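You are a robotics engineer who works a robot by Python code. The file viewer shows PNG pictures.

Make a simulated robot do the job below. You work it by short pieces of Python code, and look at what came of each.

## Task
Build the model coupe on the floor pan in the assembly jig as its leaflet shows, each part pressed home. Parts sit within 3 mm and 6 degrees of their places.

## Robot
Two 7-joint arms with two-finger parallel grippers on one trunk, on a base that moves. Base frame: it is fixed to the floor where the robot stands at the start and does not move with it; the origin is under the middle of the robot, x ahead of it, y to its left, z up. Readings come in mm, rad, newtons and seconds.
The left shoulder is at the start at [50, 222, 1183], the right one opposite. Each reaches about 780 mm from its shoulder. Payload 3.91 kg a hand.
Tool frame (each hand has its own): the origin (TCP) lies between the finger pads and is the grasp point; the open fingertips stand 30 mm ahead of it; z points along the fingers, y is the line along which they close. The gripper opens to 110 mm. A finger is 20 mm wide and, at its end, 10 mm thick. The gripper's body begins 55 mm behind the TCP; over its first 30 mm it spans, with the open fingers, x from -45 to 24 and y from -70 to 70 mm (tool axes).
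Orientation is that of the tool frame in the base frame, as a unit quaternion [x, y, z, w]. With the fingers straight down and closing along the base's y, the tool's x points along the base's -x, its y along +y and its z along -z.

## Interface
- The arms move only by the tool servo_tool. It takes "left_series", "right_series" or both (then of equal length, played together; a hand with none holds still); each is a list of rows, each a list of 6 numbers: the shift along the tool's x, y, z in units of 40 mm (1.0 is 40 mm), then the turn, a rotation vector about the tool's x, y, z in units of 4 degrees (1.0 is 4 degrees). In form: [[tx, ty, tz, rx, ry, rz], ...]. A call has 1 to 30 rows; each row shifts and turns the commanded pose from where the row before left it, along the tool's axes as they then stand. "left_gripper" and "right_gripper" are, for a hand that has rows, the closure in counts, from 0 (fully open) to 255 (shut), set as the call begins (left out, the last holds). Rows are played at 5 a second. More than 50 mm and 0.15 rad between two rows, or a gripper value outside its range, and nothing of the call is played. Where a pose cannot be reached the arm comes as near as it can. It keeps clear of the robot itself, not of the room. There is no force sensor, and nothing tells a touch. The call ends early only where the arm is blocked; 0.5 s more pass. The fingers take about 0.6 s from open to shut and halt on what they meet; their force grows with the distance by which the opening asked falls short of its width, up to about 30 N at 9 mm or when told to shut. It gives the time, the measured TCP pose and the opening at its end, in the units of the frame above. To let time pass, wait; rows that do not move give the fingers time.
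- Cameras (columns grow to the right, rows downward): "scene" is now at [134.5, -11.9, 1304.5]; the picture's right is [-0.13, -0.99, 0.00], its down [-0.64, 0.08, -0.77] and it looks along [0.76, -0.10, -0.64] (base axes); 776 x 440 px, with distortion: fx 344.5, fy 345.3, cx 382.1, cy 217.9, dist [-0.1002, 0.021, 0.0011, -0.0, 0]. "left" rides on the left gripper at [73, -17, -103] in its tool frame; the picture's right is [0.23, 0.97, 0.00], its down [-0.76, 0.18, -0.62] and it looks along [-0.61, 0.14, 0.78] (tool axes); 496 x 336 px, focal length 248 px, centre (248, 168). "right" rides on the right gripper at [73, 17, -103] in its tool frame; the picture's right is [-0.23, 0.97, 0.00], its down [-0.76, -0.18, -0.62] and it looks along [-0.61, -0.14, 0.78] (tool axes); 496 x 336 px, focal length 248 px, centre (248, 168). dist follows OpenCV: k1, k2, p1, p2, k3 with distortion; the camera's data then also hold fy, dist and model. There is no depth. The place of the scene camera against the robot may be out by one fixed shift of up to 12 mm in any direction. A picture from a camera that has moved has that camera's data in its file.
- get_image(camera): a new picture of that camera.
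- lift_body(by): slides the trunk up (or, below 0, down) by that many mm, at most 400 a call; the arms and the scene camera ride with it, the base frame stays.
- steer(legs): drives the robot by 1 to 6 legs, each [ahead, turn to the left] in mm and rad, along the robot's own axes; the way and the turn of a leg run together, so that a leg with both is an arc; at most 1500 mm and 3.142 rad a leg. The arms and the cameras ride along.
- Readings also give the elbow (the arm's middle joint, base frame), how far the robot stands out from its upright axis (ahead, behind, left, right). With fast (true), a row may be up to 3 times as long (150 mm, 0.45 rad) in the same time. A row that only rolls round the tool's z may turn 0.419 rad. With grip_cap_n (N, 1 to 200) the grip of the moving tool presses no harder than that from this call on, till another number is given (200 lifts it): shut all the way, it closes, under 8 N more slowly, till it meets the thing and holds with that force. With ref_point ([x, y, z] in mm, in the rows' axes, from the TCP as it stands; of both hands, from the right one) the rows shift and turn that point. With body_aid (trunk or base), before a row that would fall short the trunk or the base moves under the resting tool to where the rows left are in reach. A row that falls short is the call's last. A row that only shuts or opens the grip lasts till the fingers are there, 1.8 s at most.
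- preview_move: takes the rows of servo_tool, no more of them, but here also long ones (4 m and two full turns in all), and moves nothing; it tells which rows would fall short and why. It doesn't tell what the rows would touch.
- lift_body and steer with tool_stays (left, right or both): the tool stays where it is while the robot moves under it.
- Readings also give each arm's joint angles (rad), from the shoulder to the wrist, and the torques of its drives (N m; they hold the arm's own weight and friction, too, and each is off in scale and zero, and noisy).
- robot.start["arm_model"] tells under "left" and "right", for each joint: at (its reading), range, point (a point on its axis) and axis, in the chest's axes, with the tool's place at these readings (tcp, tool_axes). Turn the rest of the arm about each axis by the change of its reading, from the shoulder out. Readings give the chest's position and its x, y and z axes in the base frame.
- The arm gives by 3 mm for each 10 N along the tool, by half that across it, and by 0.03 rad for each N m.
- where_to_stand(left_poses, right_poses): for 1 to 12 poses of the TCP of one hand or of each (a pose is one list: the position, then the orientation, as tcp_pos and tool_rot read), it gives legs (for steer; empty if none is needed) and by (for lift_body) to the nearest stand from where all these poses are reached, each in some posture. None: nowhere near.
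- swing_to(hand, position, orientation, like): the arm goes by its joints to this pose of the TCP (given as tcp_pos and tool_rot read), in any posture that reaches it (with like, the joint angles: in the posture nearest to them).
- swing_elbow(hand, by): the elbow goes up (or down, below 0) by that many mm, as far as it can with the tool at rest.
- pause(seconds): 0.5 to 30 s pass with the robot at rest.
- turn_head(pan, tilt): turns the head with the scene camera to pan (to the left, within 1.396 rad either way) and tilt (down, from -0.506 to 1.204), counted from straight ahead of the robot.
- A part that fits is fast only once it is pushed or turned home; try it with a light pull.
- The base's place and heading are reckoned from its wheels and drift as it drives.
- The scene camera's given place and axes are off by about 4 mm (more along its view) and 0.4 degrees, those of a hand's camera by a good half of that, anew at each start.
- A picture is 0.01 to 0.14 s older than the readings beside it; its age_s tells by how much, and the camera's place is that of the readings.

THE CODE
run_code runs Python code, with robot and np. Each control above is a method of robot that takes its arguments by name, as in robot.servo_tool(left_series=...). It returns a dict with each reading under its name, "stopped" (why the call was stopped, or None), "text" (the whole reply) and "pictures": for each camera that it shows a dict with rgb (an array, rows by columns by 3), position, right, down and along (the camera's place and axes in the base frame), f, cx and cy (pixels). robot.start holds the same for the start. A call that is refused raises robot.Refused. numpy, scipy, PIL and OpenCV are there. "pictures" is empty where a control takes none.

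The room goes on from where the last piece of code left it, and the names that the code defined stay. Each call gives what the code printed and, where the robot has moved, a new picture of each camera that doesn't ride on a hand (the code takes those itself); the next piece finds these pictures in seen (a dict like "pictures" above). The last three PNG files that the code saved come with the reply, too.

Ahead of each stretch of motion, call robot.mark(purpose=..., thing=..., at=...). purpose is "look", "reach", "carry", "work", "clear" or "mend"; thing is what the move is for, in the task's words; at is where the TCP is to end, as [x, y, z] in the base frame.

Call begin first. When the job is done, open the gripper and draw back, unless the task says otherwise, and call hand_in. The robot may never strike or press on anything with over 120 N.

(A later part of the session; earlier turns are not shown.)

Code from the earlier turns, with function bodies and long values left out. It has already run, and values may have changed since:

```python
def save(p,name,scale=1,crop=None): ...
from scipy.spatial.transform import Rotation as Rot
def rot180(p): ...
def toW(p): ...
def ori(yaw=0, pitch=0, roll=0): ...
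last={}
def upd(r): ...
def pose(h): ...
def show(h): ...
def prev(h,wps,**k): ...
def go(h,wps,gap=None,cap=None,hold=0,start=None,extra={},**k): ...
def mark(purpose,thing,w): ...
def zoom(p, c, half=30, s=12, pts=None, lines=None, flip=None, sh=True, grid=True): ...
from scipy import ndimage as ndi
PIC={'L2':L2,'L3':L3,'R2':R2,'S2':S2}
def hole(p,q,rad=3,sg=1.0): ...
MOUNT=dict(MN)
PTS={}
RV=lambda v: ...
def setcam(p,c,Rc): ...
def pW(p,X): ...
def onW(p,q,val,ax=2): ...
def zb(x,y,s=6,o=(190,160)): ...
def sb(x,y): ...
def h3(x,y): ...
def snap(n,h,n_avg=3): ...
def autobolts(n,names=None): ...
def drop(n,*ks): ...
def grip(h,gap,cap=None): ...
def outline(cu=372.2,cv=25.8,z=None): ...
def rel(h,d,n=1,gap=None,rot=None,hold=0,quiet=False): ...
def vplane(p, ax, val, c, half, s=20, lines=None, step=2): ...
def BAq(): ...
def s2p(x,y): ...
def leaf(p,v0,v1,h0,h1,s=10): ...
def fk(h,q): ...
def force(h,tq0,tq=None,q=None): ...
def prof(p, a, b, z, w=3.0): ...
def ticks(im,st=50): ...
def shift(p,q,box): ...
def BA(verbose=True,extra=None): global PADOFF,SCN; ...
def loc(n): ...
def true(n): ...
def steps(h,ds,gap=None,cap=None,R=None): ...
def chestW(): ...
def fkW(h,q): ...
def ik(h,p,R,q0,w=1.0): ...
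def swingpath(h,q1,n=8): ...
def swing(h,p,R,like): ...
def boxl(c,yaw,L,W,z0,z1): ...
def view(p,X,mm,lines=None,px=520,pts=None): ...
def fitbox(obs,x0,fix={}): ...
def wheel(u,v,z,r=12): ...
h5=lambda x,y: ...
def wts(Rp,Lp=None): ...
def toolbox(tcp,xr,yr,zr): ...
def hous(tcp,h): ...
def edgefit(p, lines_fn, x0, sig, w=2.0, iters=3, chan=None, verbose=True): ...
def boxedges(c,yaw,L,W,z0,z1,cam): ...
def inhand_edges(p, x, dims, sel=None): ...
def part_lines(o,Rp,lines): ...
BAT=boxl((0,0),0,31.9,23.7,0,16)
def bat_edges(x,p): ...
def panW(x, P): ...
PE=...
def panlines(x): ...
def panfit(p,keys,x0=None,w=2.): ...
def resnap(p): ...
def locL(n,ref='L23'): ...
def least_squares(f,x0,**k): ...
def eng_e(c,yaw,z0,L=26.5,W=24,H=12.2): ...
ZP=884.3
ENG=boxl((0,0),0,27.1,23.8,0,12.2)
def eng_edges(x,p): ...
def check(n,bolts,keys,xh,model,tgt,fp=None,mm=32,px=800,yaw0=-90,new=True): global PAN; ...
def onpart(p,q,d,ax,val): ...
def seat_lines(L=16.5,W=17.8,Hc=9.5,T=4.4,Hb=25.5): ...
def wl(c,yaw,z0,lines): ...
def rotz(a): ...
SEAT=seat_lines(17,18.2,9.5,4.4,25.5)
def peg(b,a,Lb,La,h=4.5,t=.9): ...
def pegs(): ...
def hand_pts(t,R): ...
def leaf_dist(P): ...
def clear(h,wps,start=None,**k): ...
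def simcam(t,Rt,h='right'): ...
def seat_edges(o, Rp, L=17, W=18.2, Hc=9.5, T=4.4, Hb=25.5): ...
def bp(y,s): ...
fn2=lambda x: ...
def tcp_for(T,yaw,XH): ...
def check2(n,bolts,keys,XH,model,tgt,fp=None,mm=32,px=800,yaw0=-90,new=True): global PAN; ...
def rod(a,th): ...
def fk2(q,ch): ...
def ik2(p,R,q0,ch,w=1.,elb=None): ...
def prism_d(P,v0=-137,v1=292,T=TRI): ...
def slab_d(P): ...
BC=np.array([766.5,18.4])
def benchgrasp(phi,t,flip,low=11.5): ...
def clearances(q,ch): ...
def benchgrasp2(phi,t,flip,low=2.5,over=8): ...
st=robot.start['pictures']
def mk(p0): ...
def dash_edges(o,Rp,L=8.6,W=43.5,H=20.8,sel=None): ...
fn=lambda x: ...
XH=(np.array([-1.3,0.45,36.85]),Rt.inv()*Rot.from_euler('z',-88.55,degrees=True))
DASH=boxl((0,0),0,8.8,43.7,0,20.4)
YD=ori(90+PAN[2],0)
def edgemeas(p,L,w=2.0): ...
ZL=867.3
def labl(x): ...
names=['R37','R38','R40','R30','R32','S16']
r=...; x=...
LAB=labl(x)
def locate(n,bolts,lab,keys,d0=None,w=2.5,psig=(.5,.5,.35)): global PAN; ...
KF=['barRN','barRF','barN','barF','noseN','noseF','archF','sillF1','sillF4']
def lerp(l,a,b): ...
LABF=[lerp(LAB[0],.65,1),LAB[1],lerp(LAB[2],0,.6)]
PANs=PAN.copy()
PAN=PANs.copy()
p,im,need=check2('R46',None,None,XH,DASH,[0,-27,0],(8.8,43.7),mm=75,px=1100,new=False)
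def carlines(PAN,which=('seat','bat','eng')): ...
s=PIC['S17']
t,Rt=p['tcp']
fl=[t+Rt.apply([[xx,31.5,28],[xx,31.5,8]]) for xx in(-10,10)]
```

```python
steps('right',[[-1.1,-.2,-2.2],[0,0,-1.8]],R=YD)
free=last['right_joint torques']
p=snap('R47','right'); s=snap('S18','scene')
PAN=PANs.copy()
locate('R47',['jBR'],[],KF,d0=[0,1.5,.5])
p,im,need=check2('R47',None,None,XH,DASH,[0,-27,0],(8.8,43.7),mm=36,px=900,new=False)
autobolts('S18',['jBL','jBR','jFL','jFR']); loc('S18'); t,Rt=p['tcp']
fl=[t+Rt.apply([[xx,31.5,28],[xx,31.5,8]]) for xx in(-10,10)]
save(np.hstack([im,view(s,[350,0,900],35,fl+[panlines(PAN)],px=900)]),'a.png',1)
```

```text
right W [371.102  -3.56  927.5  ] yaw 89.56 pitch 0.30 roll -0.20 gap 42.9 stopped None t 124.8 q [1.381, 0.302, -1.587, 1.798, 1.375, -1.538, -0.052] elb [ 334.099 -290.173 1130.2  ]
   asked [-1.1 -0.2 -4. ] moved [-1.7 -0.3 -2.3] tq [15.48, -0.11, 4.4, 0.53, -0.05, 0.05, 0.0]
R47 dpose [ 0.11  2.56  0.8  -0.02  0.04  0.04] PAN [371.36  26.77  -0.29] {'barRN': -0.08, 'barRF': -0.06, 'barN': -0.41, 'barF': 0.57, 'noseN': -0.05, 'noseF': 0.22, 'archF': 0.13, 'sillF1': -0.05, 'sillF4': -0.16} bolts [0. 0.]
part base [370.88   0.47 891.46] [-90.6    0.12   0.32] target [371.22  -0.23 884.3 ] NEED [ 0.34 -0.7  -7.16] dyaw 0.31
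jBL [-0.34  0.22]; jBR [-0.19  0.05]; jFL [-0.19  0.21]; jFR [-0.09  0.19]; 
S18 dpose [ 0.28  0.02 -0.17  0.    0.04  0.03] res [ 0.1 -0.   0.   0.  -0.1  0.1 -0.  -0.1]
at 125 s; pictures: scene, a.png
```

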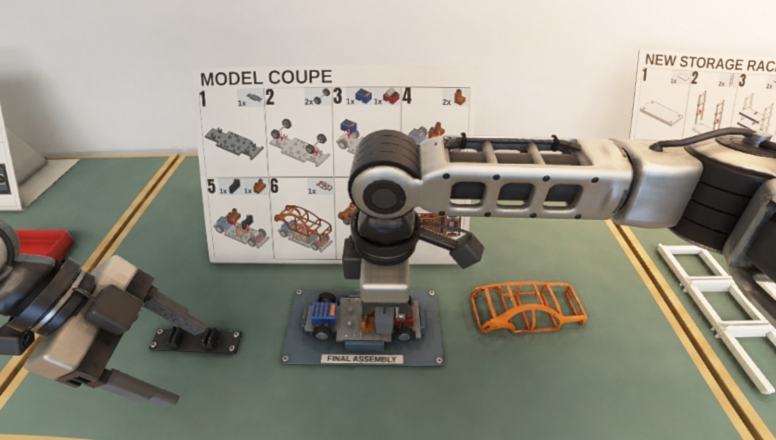

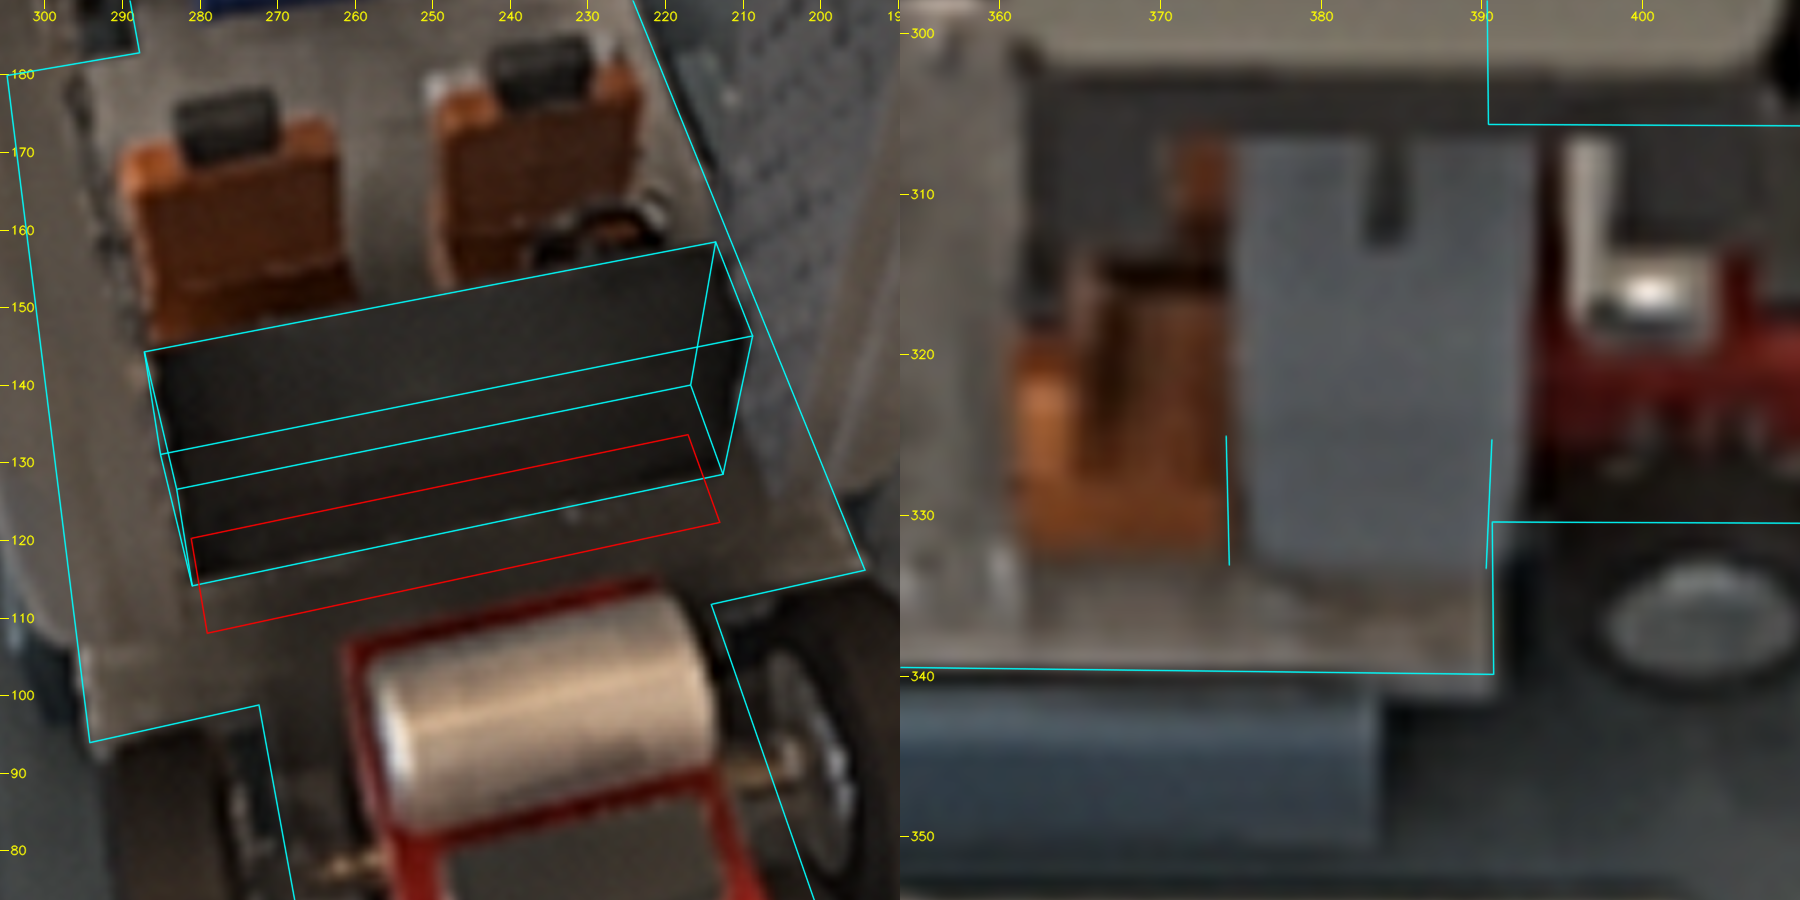

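```python
steps('right',[[.3,-.2,-2.2],[0,0,-2.3],[0,0,-2.3],[0,0,-2.2]],R=YD)
F,_=force('right',free); print(F)
p=snap('R48','right'); locate('R48',['jBR'],[],KF,d0=[0,2,.5])
p,im,need=check2('R48',None,None,XH,DASH,[0,-27,0],(8.8,43.7),mm=36,px=900,new=False)
if abs(need[2])<1.5 and F[2]<9:
    mark('work','dashboard',pose('right')[0]+[0,0,-.3])
    steps('right',[[0,0,-2.5],[0,0,-2.5],[0,0,-2.8]],R=YD)
    print(force('right',free))
    p=snap('R49','right'); locate('R49',['jBR'],[],KF,d0=[0,2,.5])
    p,im,need=check2('R49',None,None,XH,DASH,[0,-27,0],(8.8,43.7),mm=36,px=900,new=False)
save(im,'a.png',1)
```

```text
right W [371.895  -3.227 920.5  ] yaw 89.56 pitch 0.23 roll -0.11 gap 42.9 stopped None t 125.9 q [1.368, 0.3, -1.595, 1.791, 1.361, -1.527, -0.056] elb [ 333.27  -288.857 1127.3  ]
   asked [ 0.3 -0.2 -9. ] moved [ 0.8  0.3 -7. ] tq [13.07, -0.22, 3.51, 0.42, -0.04, 0.25, -0.04]
[ 0.2 -1.1  5.2]
R48 dpose [-0.58  1.93  0.89 -0.02  0.06  0.02] PAN [371.18  26.77  -0.3 ] {'barRN': -0.03, 'barRF': 0.02, 'barN': -0.25, 'barF': 0.68, 'noseN': -0.06, 'noseF': 0.05, 'archF': 0.12, 'sillF1': -0.01} bolts [0. 0.]
part base [370.98   0.14 884.54] [-90.53   0.06   0.33] target [371.04  -0.23 884.3 ] NEED [ 0.06 -0.37 -0.24] dyaw 0.24
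right W [371.895  -3.227 920.5  ] yaw 89.56 pitch 0.30 roll -0.20 gap 42.9 stopped None t 126.7 q [1.367, 0.3, -1.593, 1.787, 1.36, -1.527, -0.059] elb [ 331.807 -288.526 1124.7  ]
   asked [ 0.   0.  -7.8] moved [0. 0. 0.] tq [7.1, -0.93, 0.36, -0.82, -0.41, 0.75, -0.04]
(array([-0.8, -3.9, 20.7]), array([-1.84, -0.43,  1.28, -0.25, -0.27, -0.11, -0.04]))
R49 dpose [-0.73  1.92  1.05 -0.03  0.12  0.01] PAN [371.09  26.79  -0.32] {'barRN': -0.09, 'barRF': -0.03, 'barN': -0.31, 'barF': 0.53, 'noseN': -0.12, 'noseF': 0.19, 'archF': 0.16, 'sillF1': 0.05} bolts [0. 0.]
part base [370.87   0.12 884.71] [-90.51   0.05   0.38] target [370.93  -0.21 884.3 ] NEED [ 0.07 -0.33 -0.41] dyaw 0.19
at 127 s; pictures: scene, a.png
```

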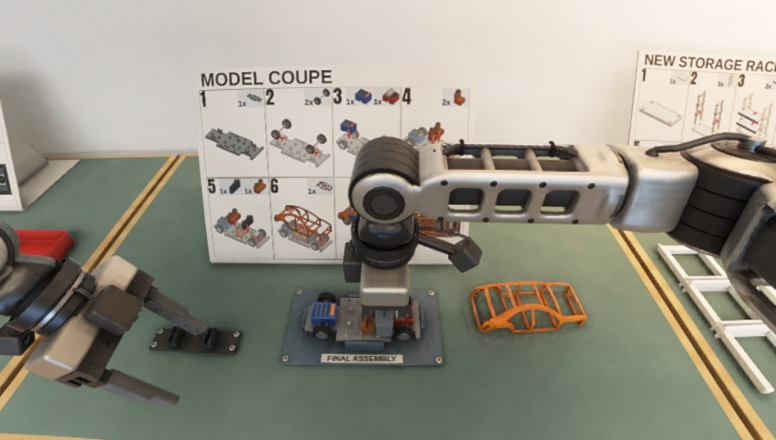

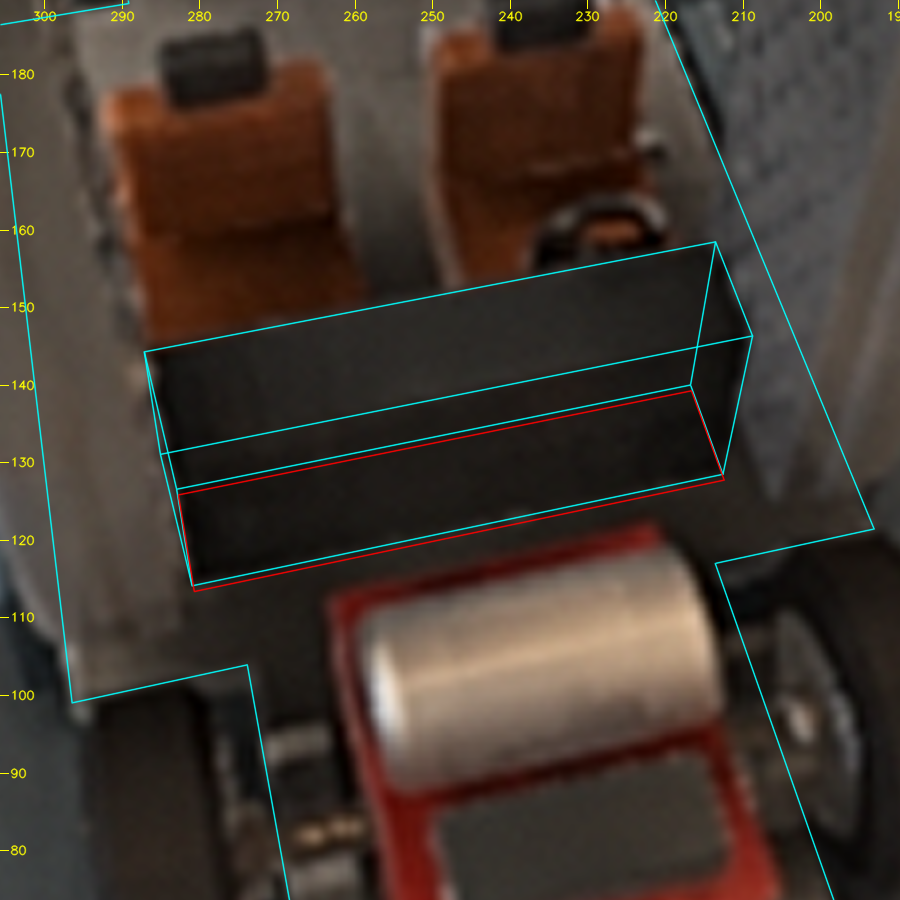

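```python
mark('work','dashboard',pose('right')[0]+[0,0,2])
steps('right',[[0,0,5],[0,0,4.6],[0,0,2.8]],R=YD)
print(force('right',free))
p=snap('R50','right'); s=snap('S19','scene')
a,b=PIC['R49'],PIC['R50']
print('dash',shift(a,b,(215,140,290,168)),'seats',shift(a,b,(225,165,295,192)),'eng',shift(a,b,(215,60,262,118)),'bar',shift(a,b,(175,25,290,65)),'label',shift(a,b,(305,50,335,110)),'bolt',shift(a,b,(118,4,142,28)))
save(np.hstack([zoom(a,(240,100),90,4),zoom(b,(240,100),90,4)]),'a.png',1)
print('scene: pan',shift(PIC['S18'],s,(305,295,360,338)),'wheel',shift(PIC['S18'],s,(395,326,425,345)),'label',shift(PIC['S18'],s,(318,350,405,368)))
```

```text
right W [372.843  -2.211 923.7  ] yaw 89.08 pitch 0.07 roll -0.09 gap 42.9 stopped None t 127.9 q [1.395, 0.3, -1.609, 1.794, 1.384, -1.518, -0.042] elb [ 334.427 -289.632 1132.3  ]
   asked [ 0.   0.  12.4] moved [0.9 1.  3.2] tq [17.01, 0.5, 4.9, 1.03, 0.04, 0.0, 0.03]
(array([ 0.1,  0.6, -3.2]), array([ 0.5 ,  0.54, -0.34,  0.36,  0.09,  0.07,  0.03]))
dash [0.05 0.04] seats [0.14 0.  ] eng [ 0.14 -0.14] bar [-0.13 -0.29] label [-0.98 -1.64] bolt [1.37 0.91]
scene: pan [-0.38 -1.9 ] wheel [-0.07 -1.14] label [-0.11 -0.63]
at 128 s; pictures: scene, a.png
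```

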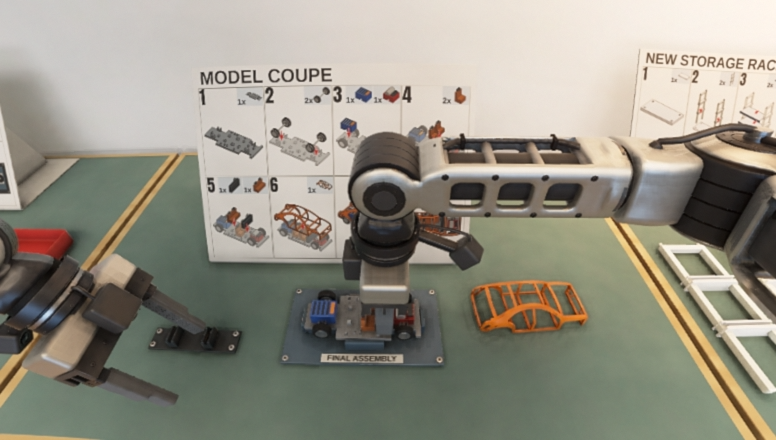

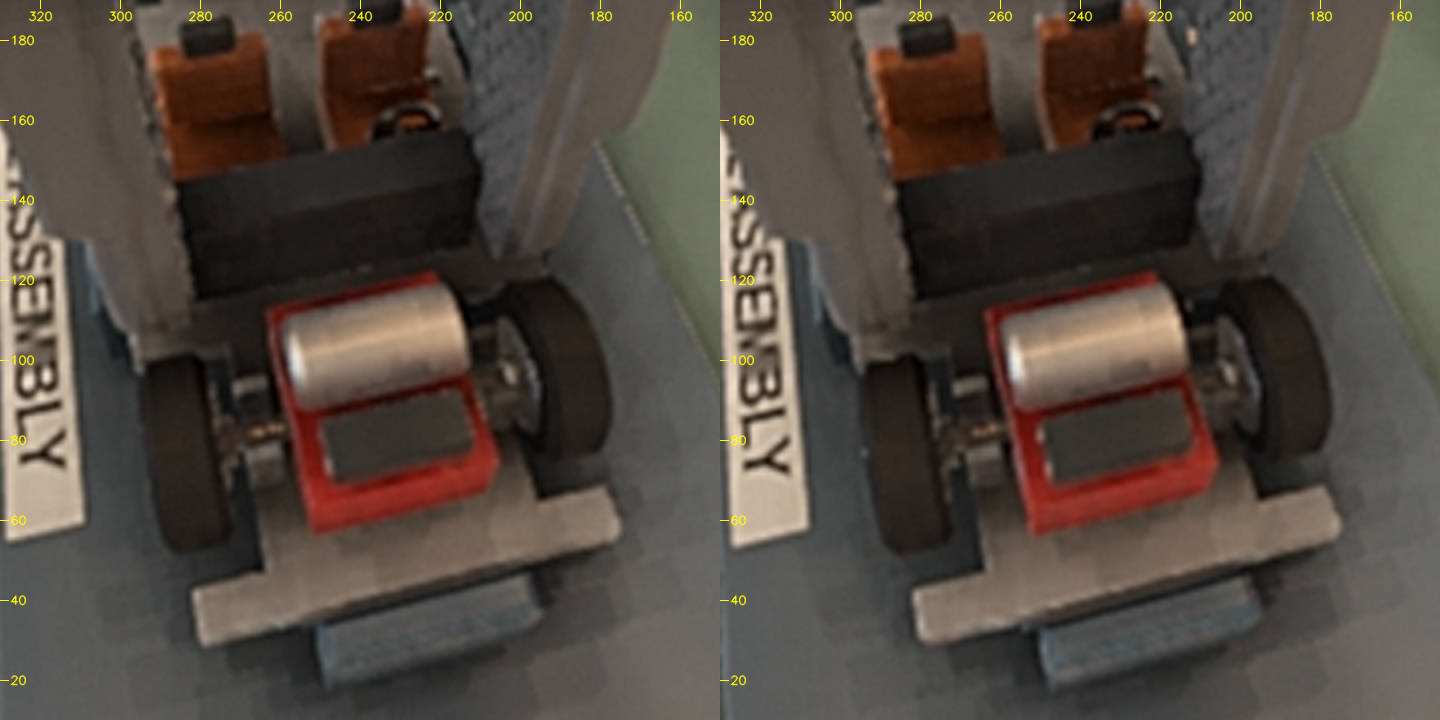

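```python
mark('clear','dashboard',pose('right')[0]+[0,0,45])
steps('right',[[-.3,-.2,-2],[0,0,-1.6]],R=YD)
print(force('right',free))
p=snap('R51','right'); a=PIC['R48']
print('dash',shift(a,p,(215,140,290,168)),'bar',shift(a,p,(175,25,290,65)),'label',shift(a,p,(305,50,335,110)),'bolt',shift(a,p,(118,4,142,28)))
save(np.hstack([zoom(PIC['L38'],(60,120),110,4),zoom(PIC['L39'],(60,120),110,4)]),'a.png',1)
save(np.hstack([zoom(PIC['R43'],(420,130),110,4),zoom(PIC['R44'],(420,150),110,4)]),'b.png',1)
```

```text
right W [371.807  -3.617 922.3  ] yaw 89.08 pitch 0.20 roll -0.43 gap 42.9 stopped None t 128.5 q [1.389, 0.3, -1.611, 1.796, 1.377, -1.515, -0.04] elb [ 335.216 -290.222 1129.7  ]
   asked [-0.3 -0.2 -3.6] moved [-1.  -1.4 -1.4] tq [13.51, 0.14, 3.73, 1.02, 0.19, 0.17, -0.03]
(array([ 1.1, -0.5,  3.4]), array([-0.53,  0.55,  0.39,  0.3 , -0.01,  0.03, -0.03]))
dash [0.02 0.  ] bar [-0.29  0.16] label [-0.14 -0.22] bolt [-0.1   1.84]
at 129 s; pictures: scene, a.png, b.png
```

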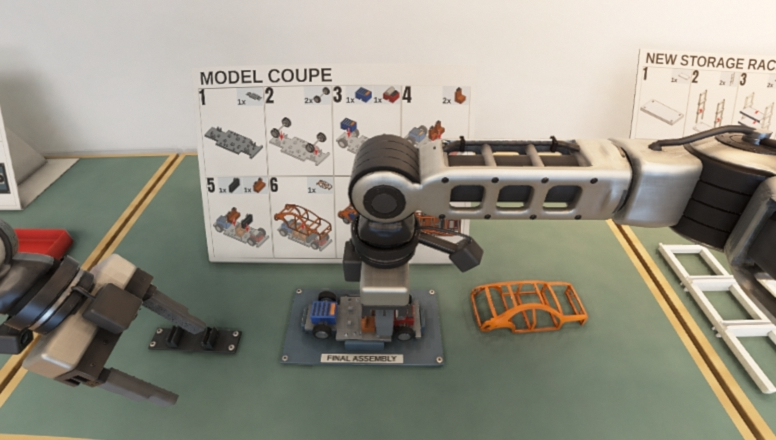

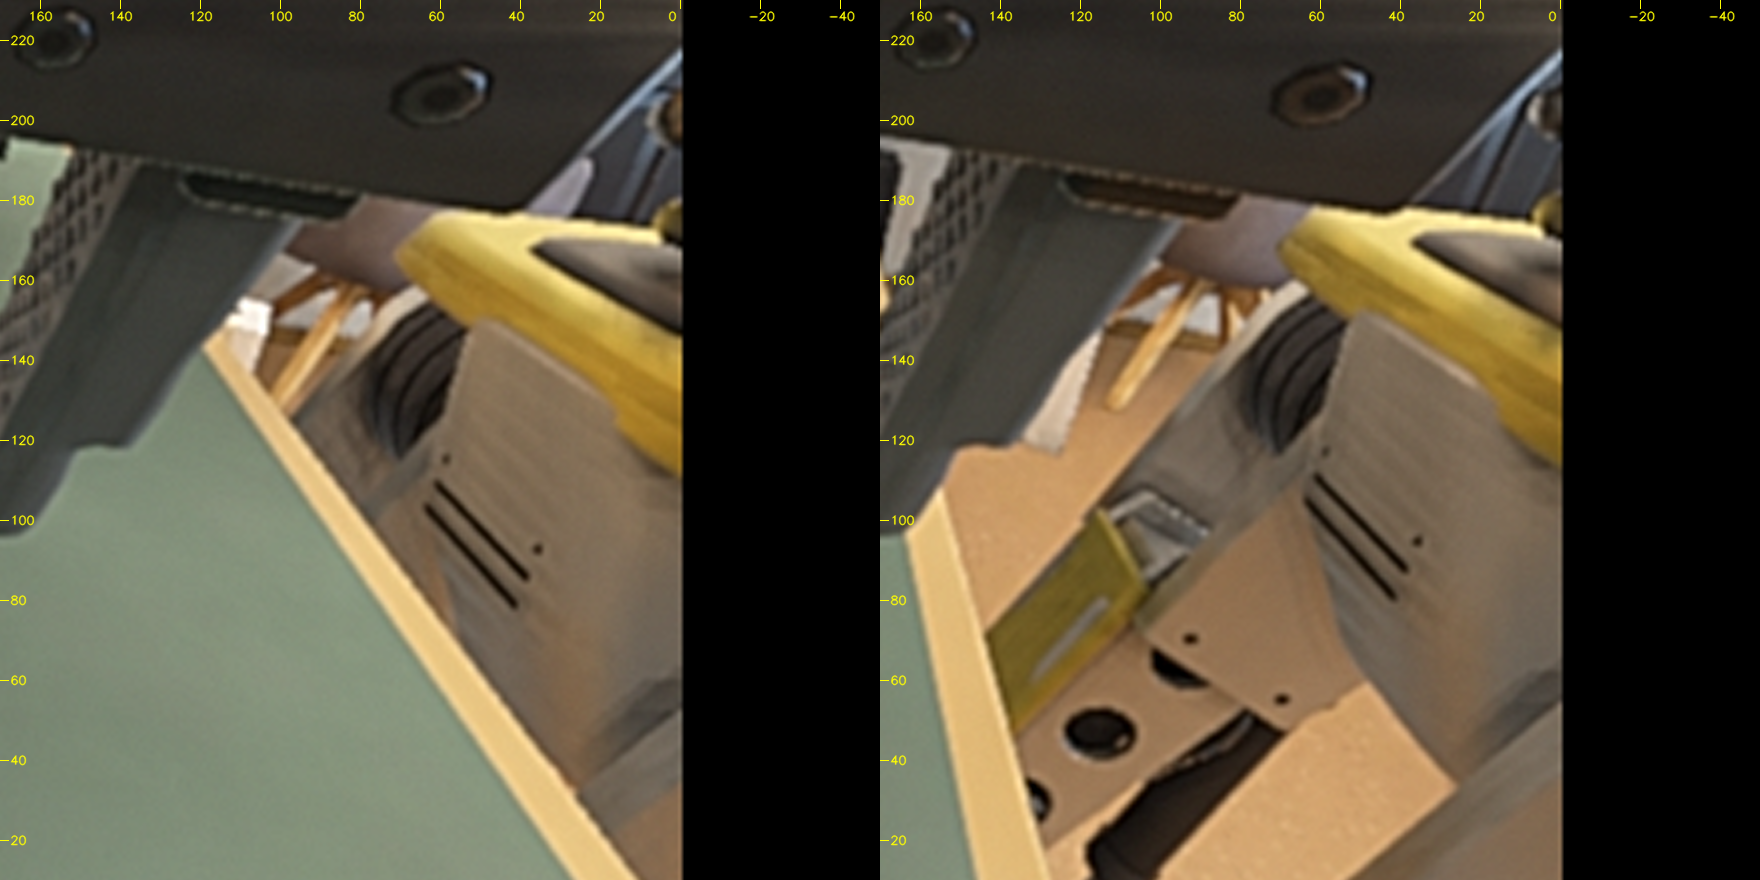

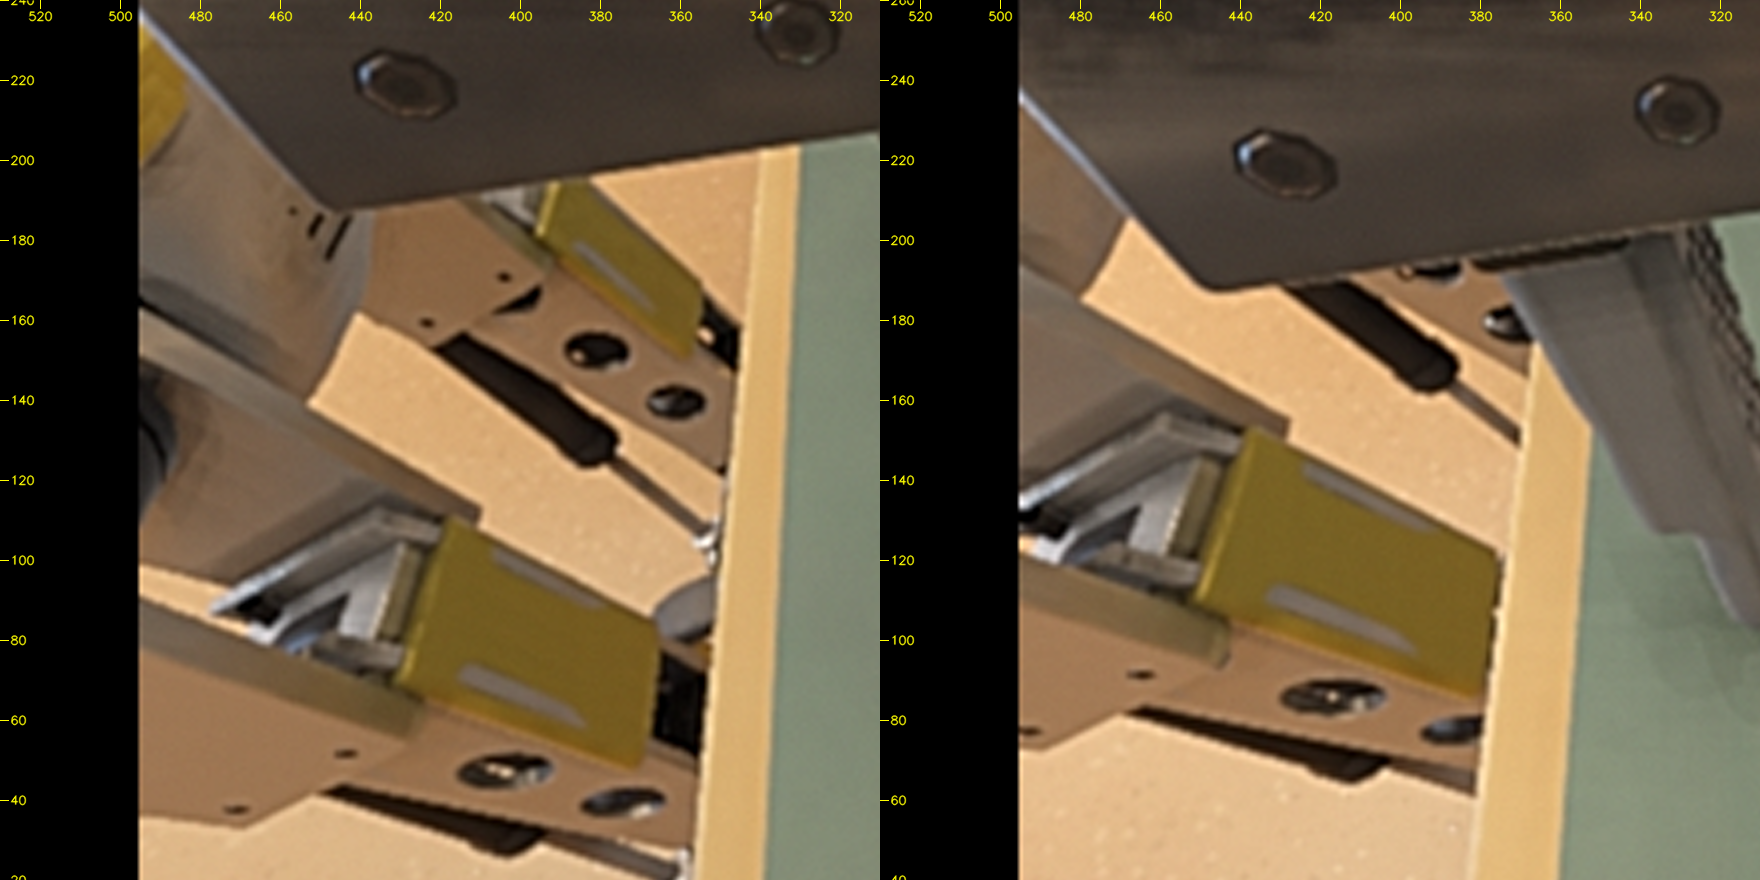

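```python
def ray(p,q):
    a=onW(p,q,0,2); c=p['W'][0]; d=a-c; d/=np.linalg.norm(d); return c,d
def tri(rs):
    A=sum(np.eye(3)-np.outer(d,d) for c,d in rs); b=sum((np.eye(3)-np.outer(d,d))@c for c,d in rs); X=np.linalg.solve(A,b)
    return X.round(0),[round(float(np.linalg.norm(np.cross(X-c,d))),1) for c,d in rs]
def mir(r,v0=-3): c,d=r; return np.array([c[0],2*v0-c[1],c[2]]),d*[1,-1,1]
r3,r4,l9=PIC['R43'],PIC['R44'],PIC['L39']
print('outer screw',tri([ray(r3,(443.5,51.5)),ray(r4,(464.5,91.3))]))
print('outer hole',tri([ray(r3,(404,47)),ray(r4,(417,85.7))]))
print('cover top outer',tri([ray(r3,(431,70)),ray(r4,(451,111))]))
print('inner screw',tri([ray(r3,(404,170.7)),mir(ray(l9,(92.3,70.3)))]),tri([ray(r3,(423,159.3)),mir(ray(l9,(69.5,55.3)))]))
print('waist screw',tri([ray(r3,(457,187.3)),ray(l9,(58.5,117))]))
for q in [(495,89),(470,82),(440,70),(425,63)]: print('outer plate top edge',onW(r3,q,-205,1).round(0))
print('hip top',onW(l9,(62,160),-190,1).round(0),'yellow tip',onW(l9,(70,168),-3,1).round(0),onW(l9,(70,168),-60,1).round(0))
st=dict(robot.start['pictures']['right']); 
c=toW(st['position']); 
def rayB(st,q):
    d=np.array(st['along'])+np.array(st['right'])*(q[0]-st['cx'])/st['f']+np.array(st['down'])*(q[1]-st['cy'])/st['f']; P=np.array(st['position']); return toW(P-d*P[2]/d[2]).round(0)
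print('table legs',rayB(st,(495-(1578-992)/2,335-483/2)),rayB(st,(495-(1607-992)/2,335-468/2)))
```

```text
Traceback (most recent call last):
  File "code136", line 9, in <module>
    print('outer screw',tri([ray(r3,(443.5,51.5)),ray(r4,(464.5,91.3))]))
                             ~~~^^^^^^^^^^^^^^^^^
  File "code136", line 3, in ray
    a=onW(p,q,0,2); c=p['W'][0]; d=a-c; d/=np.linalg.norm(d); return c,d
  File "code14", line 33, in onW
    o,d=rayW(p,q); return o+d*(val-o[ax])/d[ax]
        ~~~~^^^^^
  File "code14", line 31, in rayW
    o,d=ray(p,q[0]-PP[0],q[1]-PP[1]); return toW(o),RW.inv().apply(d)
        ~~~^^^^^^^^^^^^^^^^^^^^^^^^^
TypeError: ray() takes 2 positional arguments but 3 were given
at 129 s; pictures: none, as the robot has not moved
```

```python
import linecache
L=linecache.getlines('code2'); exec(''.join(L[2:9])); exec(''.join(L[19:25]))
print(onW(PIC['R34'],(491,101),862,2).round(1))
def tri_(rs):
    A=sum(np.eye(3)-np.outer(d,d) for c,d in rs); b=sum((np.eye(3)-np.outer(d,d))@c for c,d in rs); X=np.linalg.solve(A,b)
    return X.round(0),[round(float(np.linalg.norm(np.cross(X-c,d))),1) for c,d in rs]
def ray_(p,q):
    a=onW(p,q,0,2); c=p['W'][0]; d=a-c; d/=np.linalg.norm(d); return c,d
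def mir(r,v0=-3): c,d=r; return np.array([c[0],2*v0-c[1],c[2]]),d*[1,-1,1]
r3,r4,l9=PIC['R43'],PIC['R44'],PIC['L39']
print('outer screw',tri_([ray_(r3,(443.5,51.5)),ray_(r4,(464.5,91.3))]))
print('outer hole',tri_([ray_(r3,(404,47)),ray_(r4,(417,85.7))]))
print('cover top outer',tri_([ray_(r3,(431,70)),ray_(r4,(451,111))]))
print('inner screw',tri_([ray_(r3,(404,170.7)),mir(ray_(l9,(92.3,70.3)))]))
print('waist screw',tri_([ray_(r3,(457,187.3)),ray_(l9,(58.5,117))]))
for q in [(495,89),(470,82),(440,70),(425,63)]: print('outer plate top edge',onW(r3,q,-190,1).round(0))
print('hip top',onW(l9,(62,160),-180,1).round(0),'yellow tip',onW(l9,(70,168),-3,1).round(0),onW(l9,(70,168),-60,1).round(0))
st=dict(robot.start['pictures']['right']); 
def rayB(st,q):
    d=np.array(st['along'])+np.array(st['right'])*(q[0]-st['cx'])/st['f']+np.array(st['down'])*(q[1]-st['cy'])/st['f']; P=np.array(st['position']); return toW(P-d*P[2]/d[2]).round(0)
print('table legs',rayB(st,(495-(1578-992)/2,335-483/2)),rayB(st,(495-(1607-992)/2,335-468/2)))
```

```text
[746.1  21.5 862. ]
outer screw (array([  23., -170.,  702.]), [1.1, 1.1])
outer hole (array([  33., -149.,  620.]), [1.2, 1.2])
cover top outer (array([  38., -151.,  711.]), [1.4, 1.4])
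inner screw (array([ 15.,  79., 694.]), [0.1, 0.1])
waist screw (array([ 28., -31., 826.]), [0.1, 0.1])
outer plate top edge [  52. -190.  829.]
outer plate top edge [  62. -190.  810.]
outer plate top edge [  73. -190.  777.]
outer plate top edge [  78. -190.  755.]
hip top [ -28. -180.  852.] yellow tip [ 85.  -3. 909.] [ 55. -60. 895.]
table legs [ 235. -396.    0.] [ 236. -477.    0.]
at 129 s; pictures: none, as the robot has not moved
```

```python
cv_=np.array([-.61,-.14,.78]); cr=np.array([-.23,.97,0]); cd=np.array([-.76,-.18,-.62])
CAMB=[np.array([73,17,-103.])+a*22*cr+b*22*cd-c*cv_ for a in(-1,1) for b in(-1,1) for c in(-2,25)]
HP=np.array([[x,y,z] for z in(-55,-85,-110,-125) for x in(-26,0,26) for y in(-64,-32,0,32,64)]+[[-46,y,z] for y in(-30,30) for z in(-55,-110)]+CAMB,float)
TRI=np.array([[481,862],[664,862],[615,1085]],float)
def clearances(q,ch):
    P,t,T=fk2(q,ch); H=t+HP@T.T; s=np.linspace(0,1,20)[:,None]
    C=np.vstack([P[1]+s*(P[3]-P[1]),P[3]+s*(P[5]-P[3]),P[5]+s[::4]*(P[6]-P[5])]); r=np.r_[np.full(20,62),np.linspace(55,45,20),np.full(5,45)]
    A=np.vstack([H,C]); r=np.r_[np.zeros(len(H)),r]
    return dict(slab=(slab_d(A)-r).min(),strut=(prism_d(A,-52,T=TRI)-r).min(),wall=(823-A[:,0]-r).min(),table=(A[:,2]-862-r).min(),nb=(prism_d(A,-900,-464,T=np.array([[610,862],[796,862],[763,1120]],float))-r).min())
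for st_ in [(-18,-103,53),(-31,-135,52),(-8,-153,48)]:
  for dz in (-100,-170,-230):
    ch=[st_[0],st_[1],1184+dz,st_[2]]
    for phi,t in ((72,50),):
          for el in (1060,1000,950):
            p,R=benchgrasp2(phi,t,0)
            q,e=ik2(p,R,np.array([1.3,1.1,-1.3,1.2,1.9,-.8,-.7]),ch,elb=el,w=.3)
            if e<2:
                cl=clearances(q,ch); print(st_,dz,phi,t,{k:round(v) for k,v in cl.items()},q.round(2),fk2(q,ch)[0][3].round(0))
```

```text
(-18, -103, 53) -100 72 50 {'slab': 15, 'strut': 25, 'wall': 9, 'table': 14, 'nb': 217} [ 1.32  1.28 -1.47  0.98  2.3  -0.78 -0.99] [ 474. -285. 1060.]
(-18, -103, 53) -100 72 50 {'slab': 17, 'strut': 25, 'wall': 9, 'table': 14, 'nb': 209} [ 0.75  1.15 -0.49  0.98  1.76 -0.99 -0.85] [ 465. -277. 1001.]
(-18, -103, 53) -100 72 50 {'slab': 5, 'strut': 25, 'wall': 9, 'table': 14, 'nb': 227} [ 0.65  0.91  0.07  0.98  1.3  -1.25 -0.86] [ 453. -237.  951.]
(-18, -103, 53) -170 72 50 {'slab': 14, 'strut': 25, 'wall': 9, 'table': 14, 'nb': 219} [ 2.12  1.24 -2.42  1.02  2.62 -0.77 -1.02] [ 472. -282. 1059.]
(-18, -103, 53) -170 72 50 {'slab': 23, 'strut': 25, 'wall': 9, 'table': 14, 'nb': 195} [ 1.37  1.3  -1.28  1.02  2.06 -0.94 -0.8 ] [ 473. -290. 1000.]
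(-18, -103, 53) -170 72 50 {'slab': 23, 'strut': 25, 'wall': 9, 'table': 14, 'nb': 190} [ 0.9   1.17 -0.47  1.02  1.66 -1.14 -0.74] [ 471. -274.  951.]
(-18, -103, 53) -230 72 50 {'slab': 17, 'strut': 25, 'wall': 9, 'table': 14, 'nb': 211} [ 2.3   1.2  -2.49  1.    2.55 -0.88 -0.92] [ 468. -282. 1021.]
(-18, -103, 53) -230 72 50 {'slab': 21, 'strut': 25, 'wall': 9, 'table': 14, 'nb': 198} [ 2.1   1.26 -2.14  1.    2.33 -0.94 -0.83] [ 471. -286.  999.]
(-18, -103, 53) -230 72 50 {'slab': 26, 'strut': 25, 'wall': 9, 'table': 14, 'nb': 181} [ 1.46  1.28 -1.16  1.    1.91 -1.11 -0.71] [ 475. -282.  950.]
(-31, -135, 52) -100 72 50 {'slab': 12, 'strut': 25, 'wall': 9, 'table': 14, 'nb': 223} [ 1.41  1.12 -1.58  0.81  2.36 -0.8  -1.02] [ 469. -277. 1060.]
(-31, -135, 52) -100 72 50 {'slab': 12, 'strut': 25, 'wall': 9, 'table': 14, 'nb': 219} [ 0.96  1.   -0.6   0.8   1.68 -1.02 -0.89] [ 459. -266. 1001.]
(-31, -135, 52) -100 72 50 {'slab': -13, 'strut': 25, 'wall': 9, 'table': 14, 'nb': 256} [ 0.88  0.69  0.25  0.81  0.93 -1.34 -0.98] [ 442. -205.  955.]
(-31, -135, 52) -170 72 50 {'slab': 10, 'strut': 25, 'wall': 9, 'table': 14, 'nb': 225} [ 1.96  1.08 -2.34  0.85  2.74 -0.79 -1.06] [ 467. -274. 1059.]
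(-31, -135, 52) -170 72 50 {'slab': 20, 'strut': 25, 'wall': 9, 'table': 14, 'nb': 202} [ 1.44  1.14 -1.33  0.85  2.05 -0.96 -0.83] [ 469. -283. 1000.]
(-31, -135, 52) -170 72 50 {'slab': 17, 'strut': 25, 'wall': 9, 'table': 14, 'nb': 201} [ 1.08  1.01 -0.53  0.85  1.54 -1.17 -0.77] [ 465. -263.  951.]
(-31, -135, 52) -230 72 50 {'slab': 11, 'strut': 25, 'wall': 9, 'table': 14, 'nb': 224} [ 2.14  1.03 -2.49  0.82  2.76 -0.88 -1.  ] [ 461. -270. 1030.]
(-31, -135, 52) -230 72 50 {'slab': 18, 'strut': 25, 'wall': 9, 'table': 14, 'nb': 206} [ 1.93  1.11 -2.    0.82  2.38 -0.96 -0.86] [ 466. -279.  999.]
(-31, -135, 52) -230 72 50 {'slab': 22, 'strut': 25, 'wall': 9, 'table': 14, 'nb': 190} [ 1.49  1.11 -1.13  0.82  1.84 -1.13 -0.74] [ 470. -273.  950.]
(-8, -153, 48) -100 72 50 {'slab': 22, 'strut': 25, 'wall': 9, 'table': 14, 'nb': 201} [ 1.43  1.03 -1.6   0.89  2.27 -0.73 -0.9 ] [ 485. -303. 1060.]
(-8, -153, 48) -100 72 50 {'slab': 24, 'strut': 25, 'wall': 9, 'table': 14, 'nb': 190} [ 1.03  0.94 -0.75  0.89  1.67 -0.96 -0.78] [ 475. -294. 1000.]
(-8, -153, 48) -100 72 50 {'slab': 9, 'strut': 25, 'wall': 9, 'table': 14, 'nb': 218} [ 0.88  0.68 -0.04  0.89  1.1  -1.24 -0.84] [ 457. -248.  952.]
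(-8, -153, 48) -170 72 50 {'slab': 21, 'strut': 25, 'wall': 9, 'table': 14, 'nb': 204} [ 1.9   1.   -2.22  0.93  2.62 -0.73 -0.94] [ 483. -300. 1059.]
(-8, -153, 48) -170 72 50 {'slab': 31, 'strut': 25, 'wall': 9, 'table': 14, 'nb': 174} [ 1.46  1.05 -1.37  0.93  1.99 -0.9  -0.72] [ 485. -308. 1000.]
(-8, -153, 48) -170 72 50 {'slab': 31, 'strut': 25, 'wall': 9, 'table': 14, 'nb': 171} [ 1.14  0.94 -0.67  0.93  1.55 -1.11 -0.67] [ 481. -291.  951.]
(-8, -153, 48) -230 72 50 {'slab': 19, 'strut': 25, 'wall': 9, 'table': 14, 'nb': 207} [ 2.12  0.92 -2.48  0.9   2.78 -0.8  -0.94] [ 475. -292. 1040.]
(-8, -153, 48) -230 72 50 {'slab': 29, 'strut': 25, 'wall': 9, 'table': 14, 'nb': 178} [ 1.88  1.02 -1.91  0.9   2.29 -0.9  -0.75] [ 483. -305.  999.]
(-8, -153, 48) -230 72 50 {'slab': 34, 'strut': 25, 'wall': 9, 'table': 14, 'nb': 162} [ 1.5   1.02 -1.18  0.9   1.82 -1.08 -0.64] [ 487. -299.  950.]
at 129 s; pictures: none, as the robot has not moved
```

```python
GB=ori(68,50)
def benchgrasp3(c,phi=68,t=50,low=2.2,s0=8,zt=862):
    R=ori(phi,t); z=R.apply([0,0,1]); tr=np.radians(t); h=np.array([np.cos(np.radians(phi)),np.sin(np.radians(phi)),0])
    tip=np.r_[c,zt+low]+h*s0+10*(h*np.cos(tr)+np.array([0,0,np.sin(tr)]))
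    return tip-30*z
BG=benchgrasp3(BC); print(BG)
STG=np.array([545,-255,965.])
def mk(p0): return [(p0+[0,-3,45],YD),(np.array([425,-110,985]),ori(82,18)),(STG,GB)]
w=mk(pose('right')[0]); clear('right',w); txt=prev('right',w); print(txt)
q=np.array(last['right_joint angles']); ch=[-3,-3,1184,.5]
for x in w: q,e=ik2(x[0],x[1],q,ch,w=.5); print(q.round(2),round(e,1),fk2(q,ch)[0][3].round(0))
for ch in [[-3,-3,1184,30],[-3,-3,1184,60],[-3,-3,1184,88],[-8,-153,1184,88],[-8,-153,1184,48],[-8,-153,1014,48]]:
    q,e=ik2(STG,GB,q,ch,w=.5); print(ch,q.round(2),round(e,1),fk2(q,ch)[0][3].round(0),{k:round(v) for k,v in clearances(q,ch).items()})
for x in [np.array([640,-250,940]),np.array([715,-200,920]),np.array([735,-70,905]),BG]:
    q,e=ik2(x,GB,q,ch,w=.5); print(x,q.round(2),round(e,1),fk2(q,ch)[0][3].round(0),{k:round(v) for k,v in clearances(q,ch).items()})
```

```text
[763.296  10.469 891.144]
min leaflet clearance 31 at [ 477. -173.  976.]
every row is in reach
[ 1.46  0.31 -1.54  1.82  1.47 -1.59 -0.04] 0.0 [ 338. -293. 1154.]
[ 1.38  0.78 -1.39  1.9   1.55 -1.35 -0.32] 0.0 [ 273. -418. 1144.]
[ 1.01  0.97 -1.04  1.36  2.01 -1.05 -1.09] 0.0 [ 210. -460. 1097.]
[-3, -3, 1184, 30] [ 1.18  1.88 -1.63  1.71  2.65 -0.75 -1.5 ] 0.0 [ 238. -455. 1211.] {'slab': 133, 'strut': 213, 'wall': 228, 'table': 88, 'nb': 148}
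[-3, -3, 1184, 60] [ 1.36  2.49 -1.98  1.49  2.78 -1.08 -1.77] 26.2 [ 274. -360. 1224.] {'slab': 127, 'strut': 209, 'wall': 205, 'table': 86, 'nb': 126}
[-3, -3, 1184, 88] [ 1.75  2.49 -2.28  0.11  2.78 -1.93 -2.07] 70.2 [ 407. -188. 1130.] {'slab': 137, 'strut': 181, 'wall': 160, 'table': 82, 'nb': 84}
[-8, -153, 1184, 88] [ 1.5   2.49 -2.16  0.91  2.78 -1.54 -1.74] 125.2 [ 403. -343. 1188.] {'slab': 139, 'strut': 221, 'wall': 107, 'table': 77, 'nb': 43}
[-8, -153, 1184, 48] [ 1.21  2.15 -1.75  2.05  2.54 -0.41 -1.28] 0.0 [ 292. -541. 1232.] {'slab': 133, 'strut': 213, 'wall': 228, 'table': 88, 'nb': 148}
[-8, -153, 1014, 48] [ 1.01  2.37 -1.13  2.07  2.61 -0.74 -0.94] 0.0 [ 244. -535. 1128.] {'slab': 133, 'strut': 213, 'wall': 228, 'table': 88, 'nb': 148}
[ 640 -250  940] [ 0.91  2.06 -1.08  1.7   2.55 -0.8  -0.99] 0.0 [ 330. -515. 1098.] {'slab': 113, 'strut': 198, 'wall': 133, 'table': 63, 'nb': 91}
[ 715 -200  920] [ 0.9   1.7  -0.9   1.39  2.25 -0.91 -0.84] 0.0 [ 405. -470. 1037.] {'slab': 100, 'strut': 148, 'wall': 58, 'table': 43, 'nb': 89}
[735 -70 905] [ 1.14  1.31 -0.96  1.28  1.81 -0.94 -0.53] 0.0 [ 461. -388.  986.] {'slab': 61, 'strut': 29, 'wall': 38, 'table': 28, 'nb': 140}
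[763.296  10.469 891.144] [ 1.28  1.01 -1.02  0.97  1.69 -0.95 -0.56] 0.0 [ 484. -301.  974.] {'slab': 23, 'strut': 21, 'wall': 10, 'table': 14, 'nb': 170}
at 129 s; pictures: scene
```

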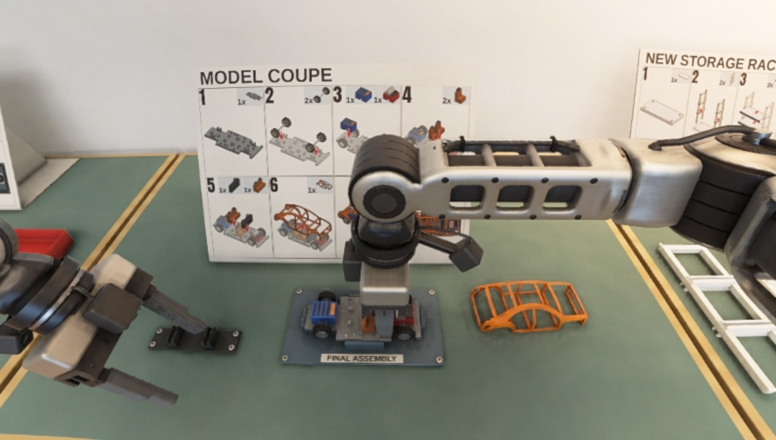

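```python
grip('right',56)
p0=pose('right')[0]
go('right',[(p0+[0,-1,35],YD),(p0+[-4,-8,66],ori(82,5))])
p=snap('R52','right'); s=snap('S20','scene')
save(rot180(p),'a.png',2); print(last['stands out'])
```

```text
right W [370.969  -4.145 919.2  ] yaw 89.08 pitch 0.06 roll -0.25 gap 55.8 stopped None t 129.1 q [1.388, 0.3, -1.613, 1.794, 1.375, -1.513, -0.042] elb [ 334.378 -288.493 1123.8  ]
right W [366.403 -11.62  986.2  ] yaw 82.01 pitch 5.03 roll -0.05 gap 55.8 stopped None t 130.3 q [1.459, 0.382, -1.478, 1.904, 1.482, -1.564, 0.091] elb [ 333.361 -312.872 1151.9  ]
   err [-0.566  0.525  1.   ] [ 0.023 -0.052  0.01 ] rows 4 tq [16.38, -0.26, 4.62, -0.16, 0.07, -0.02, -0.01]
[429.0, 293.0, 581.0, 370.0]
at 130 s; pictures: scene, a.png
```

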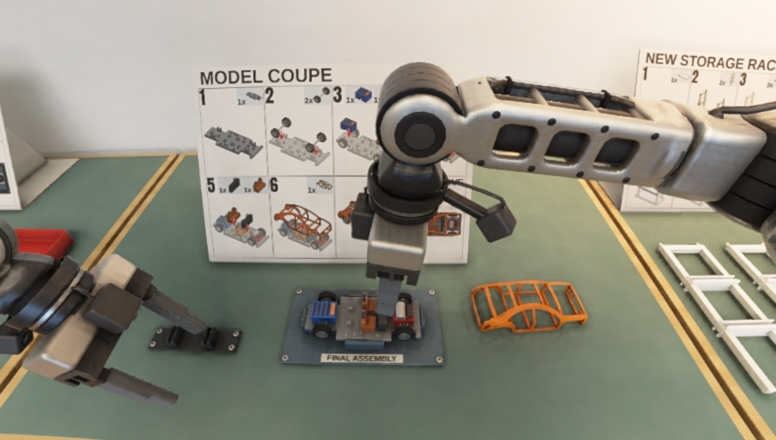

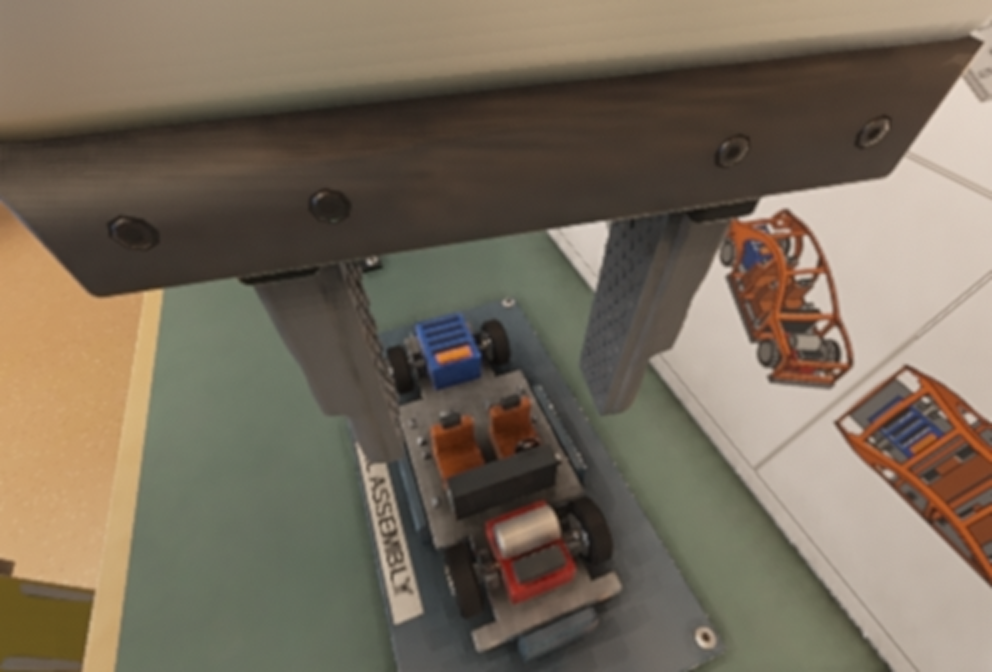

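```python
mark('reach','rear bench',BG)
r=upd(robot.steer(legs=[[0,np.radians(84)],[-140,0],[0,np.radians(-33.5)]])); print(r['text'][:300])
show('right'); show('left'); c,Rc=chestW(); print(c,Rc.as_euler('ZYX',degrees=True),last['stands out'])
s=snap('S21','scene'); p=snap('R53','right'); save(rot180(p),'a.png',2)
```

```text
clock: 136.9
left_tcp_pos: [275.0, -11.7, 946.3]
left_tool_rot: [0.224, 0.935, -0.064, 0.267]
left_finger_gap: 74.2
left_joint angles: [1.326, 1.525, -1.63, 2.29, 1.826, -0.993, -0.984]
left_joint torques: [6.38, 2.85, 4.02, 0.88, 0.28, 0.4, 0.12]
left_elbow: [-74.2, -75.2, 1176.9]
right_tcp_pos: [5
right W [229.467 139.199 985.6  ] yaw 132.64 pitch 5.04 roll 0.01 gap 55.8 stopped None t 136.9 q [1.459, 0.382, -1.478, 1.904, 1.482, -1.566, 0.089] elb [ 437.909  -80.643 1154.6  ]
left W [-12.335 232.28  946.3  ] yaw -39.72 pitch 31.88 roll -0.00 gap 74.2 stopped None t 136.9 q [1.326, 1.525, -1.63, 2.29, 1.826, -0.993, -0.984] elb [-366.932  247.58  1176.9  ]
[ -14.409 -141.312 1183.3  ] [51.055  0.    -0.012] [429.0, 293.0, 581.0, 370.0]
at 137 s; pictures: scene, a.png
```

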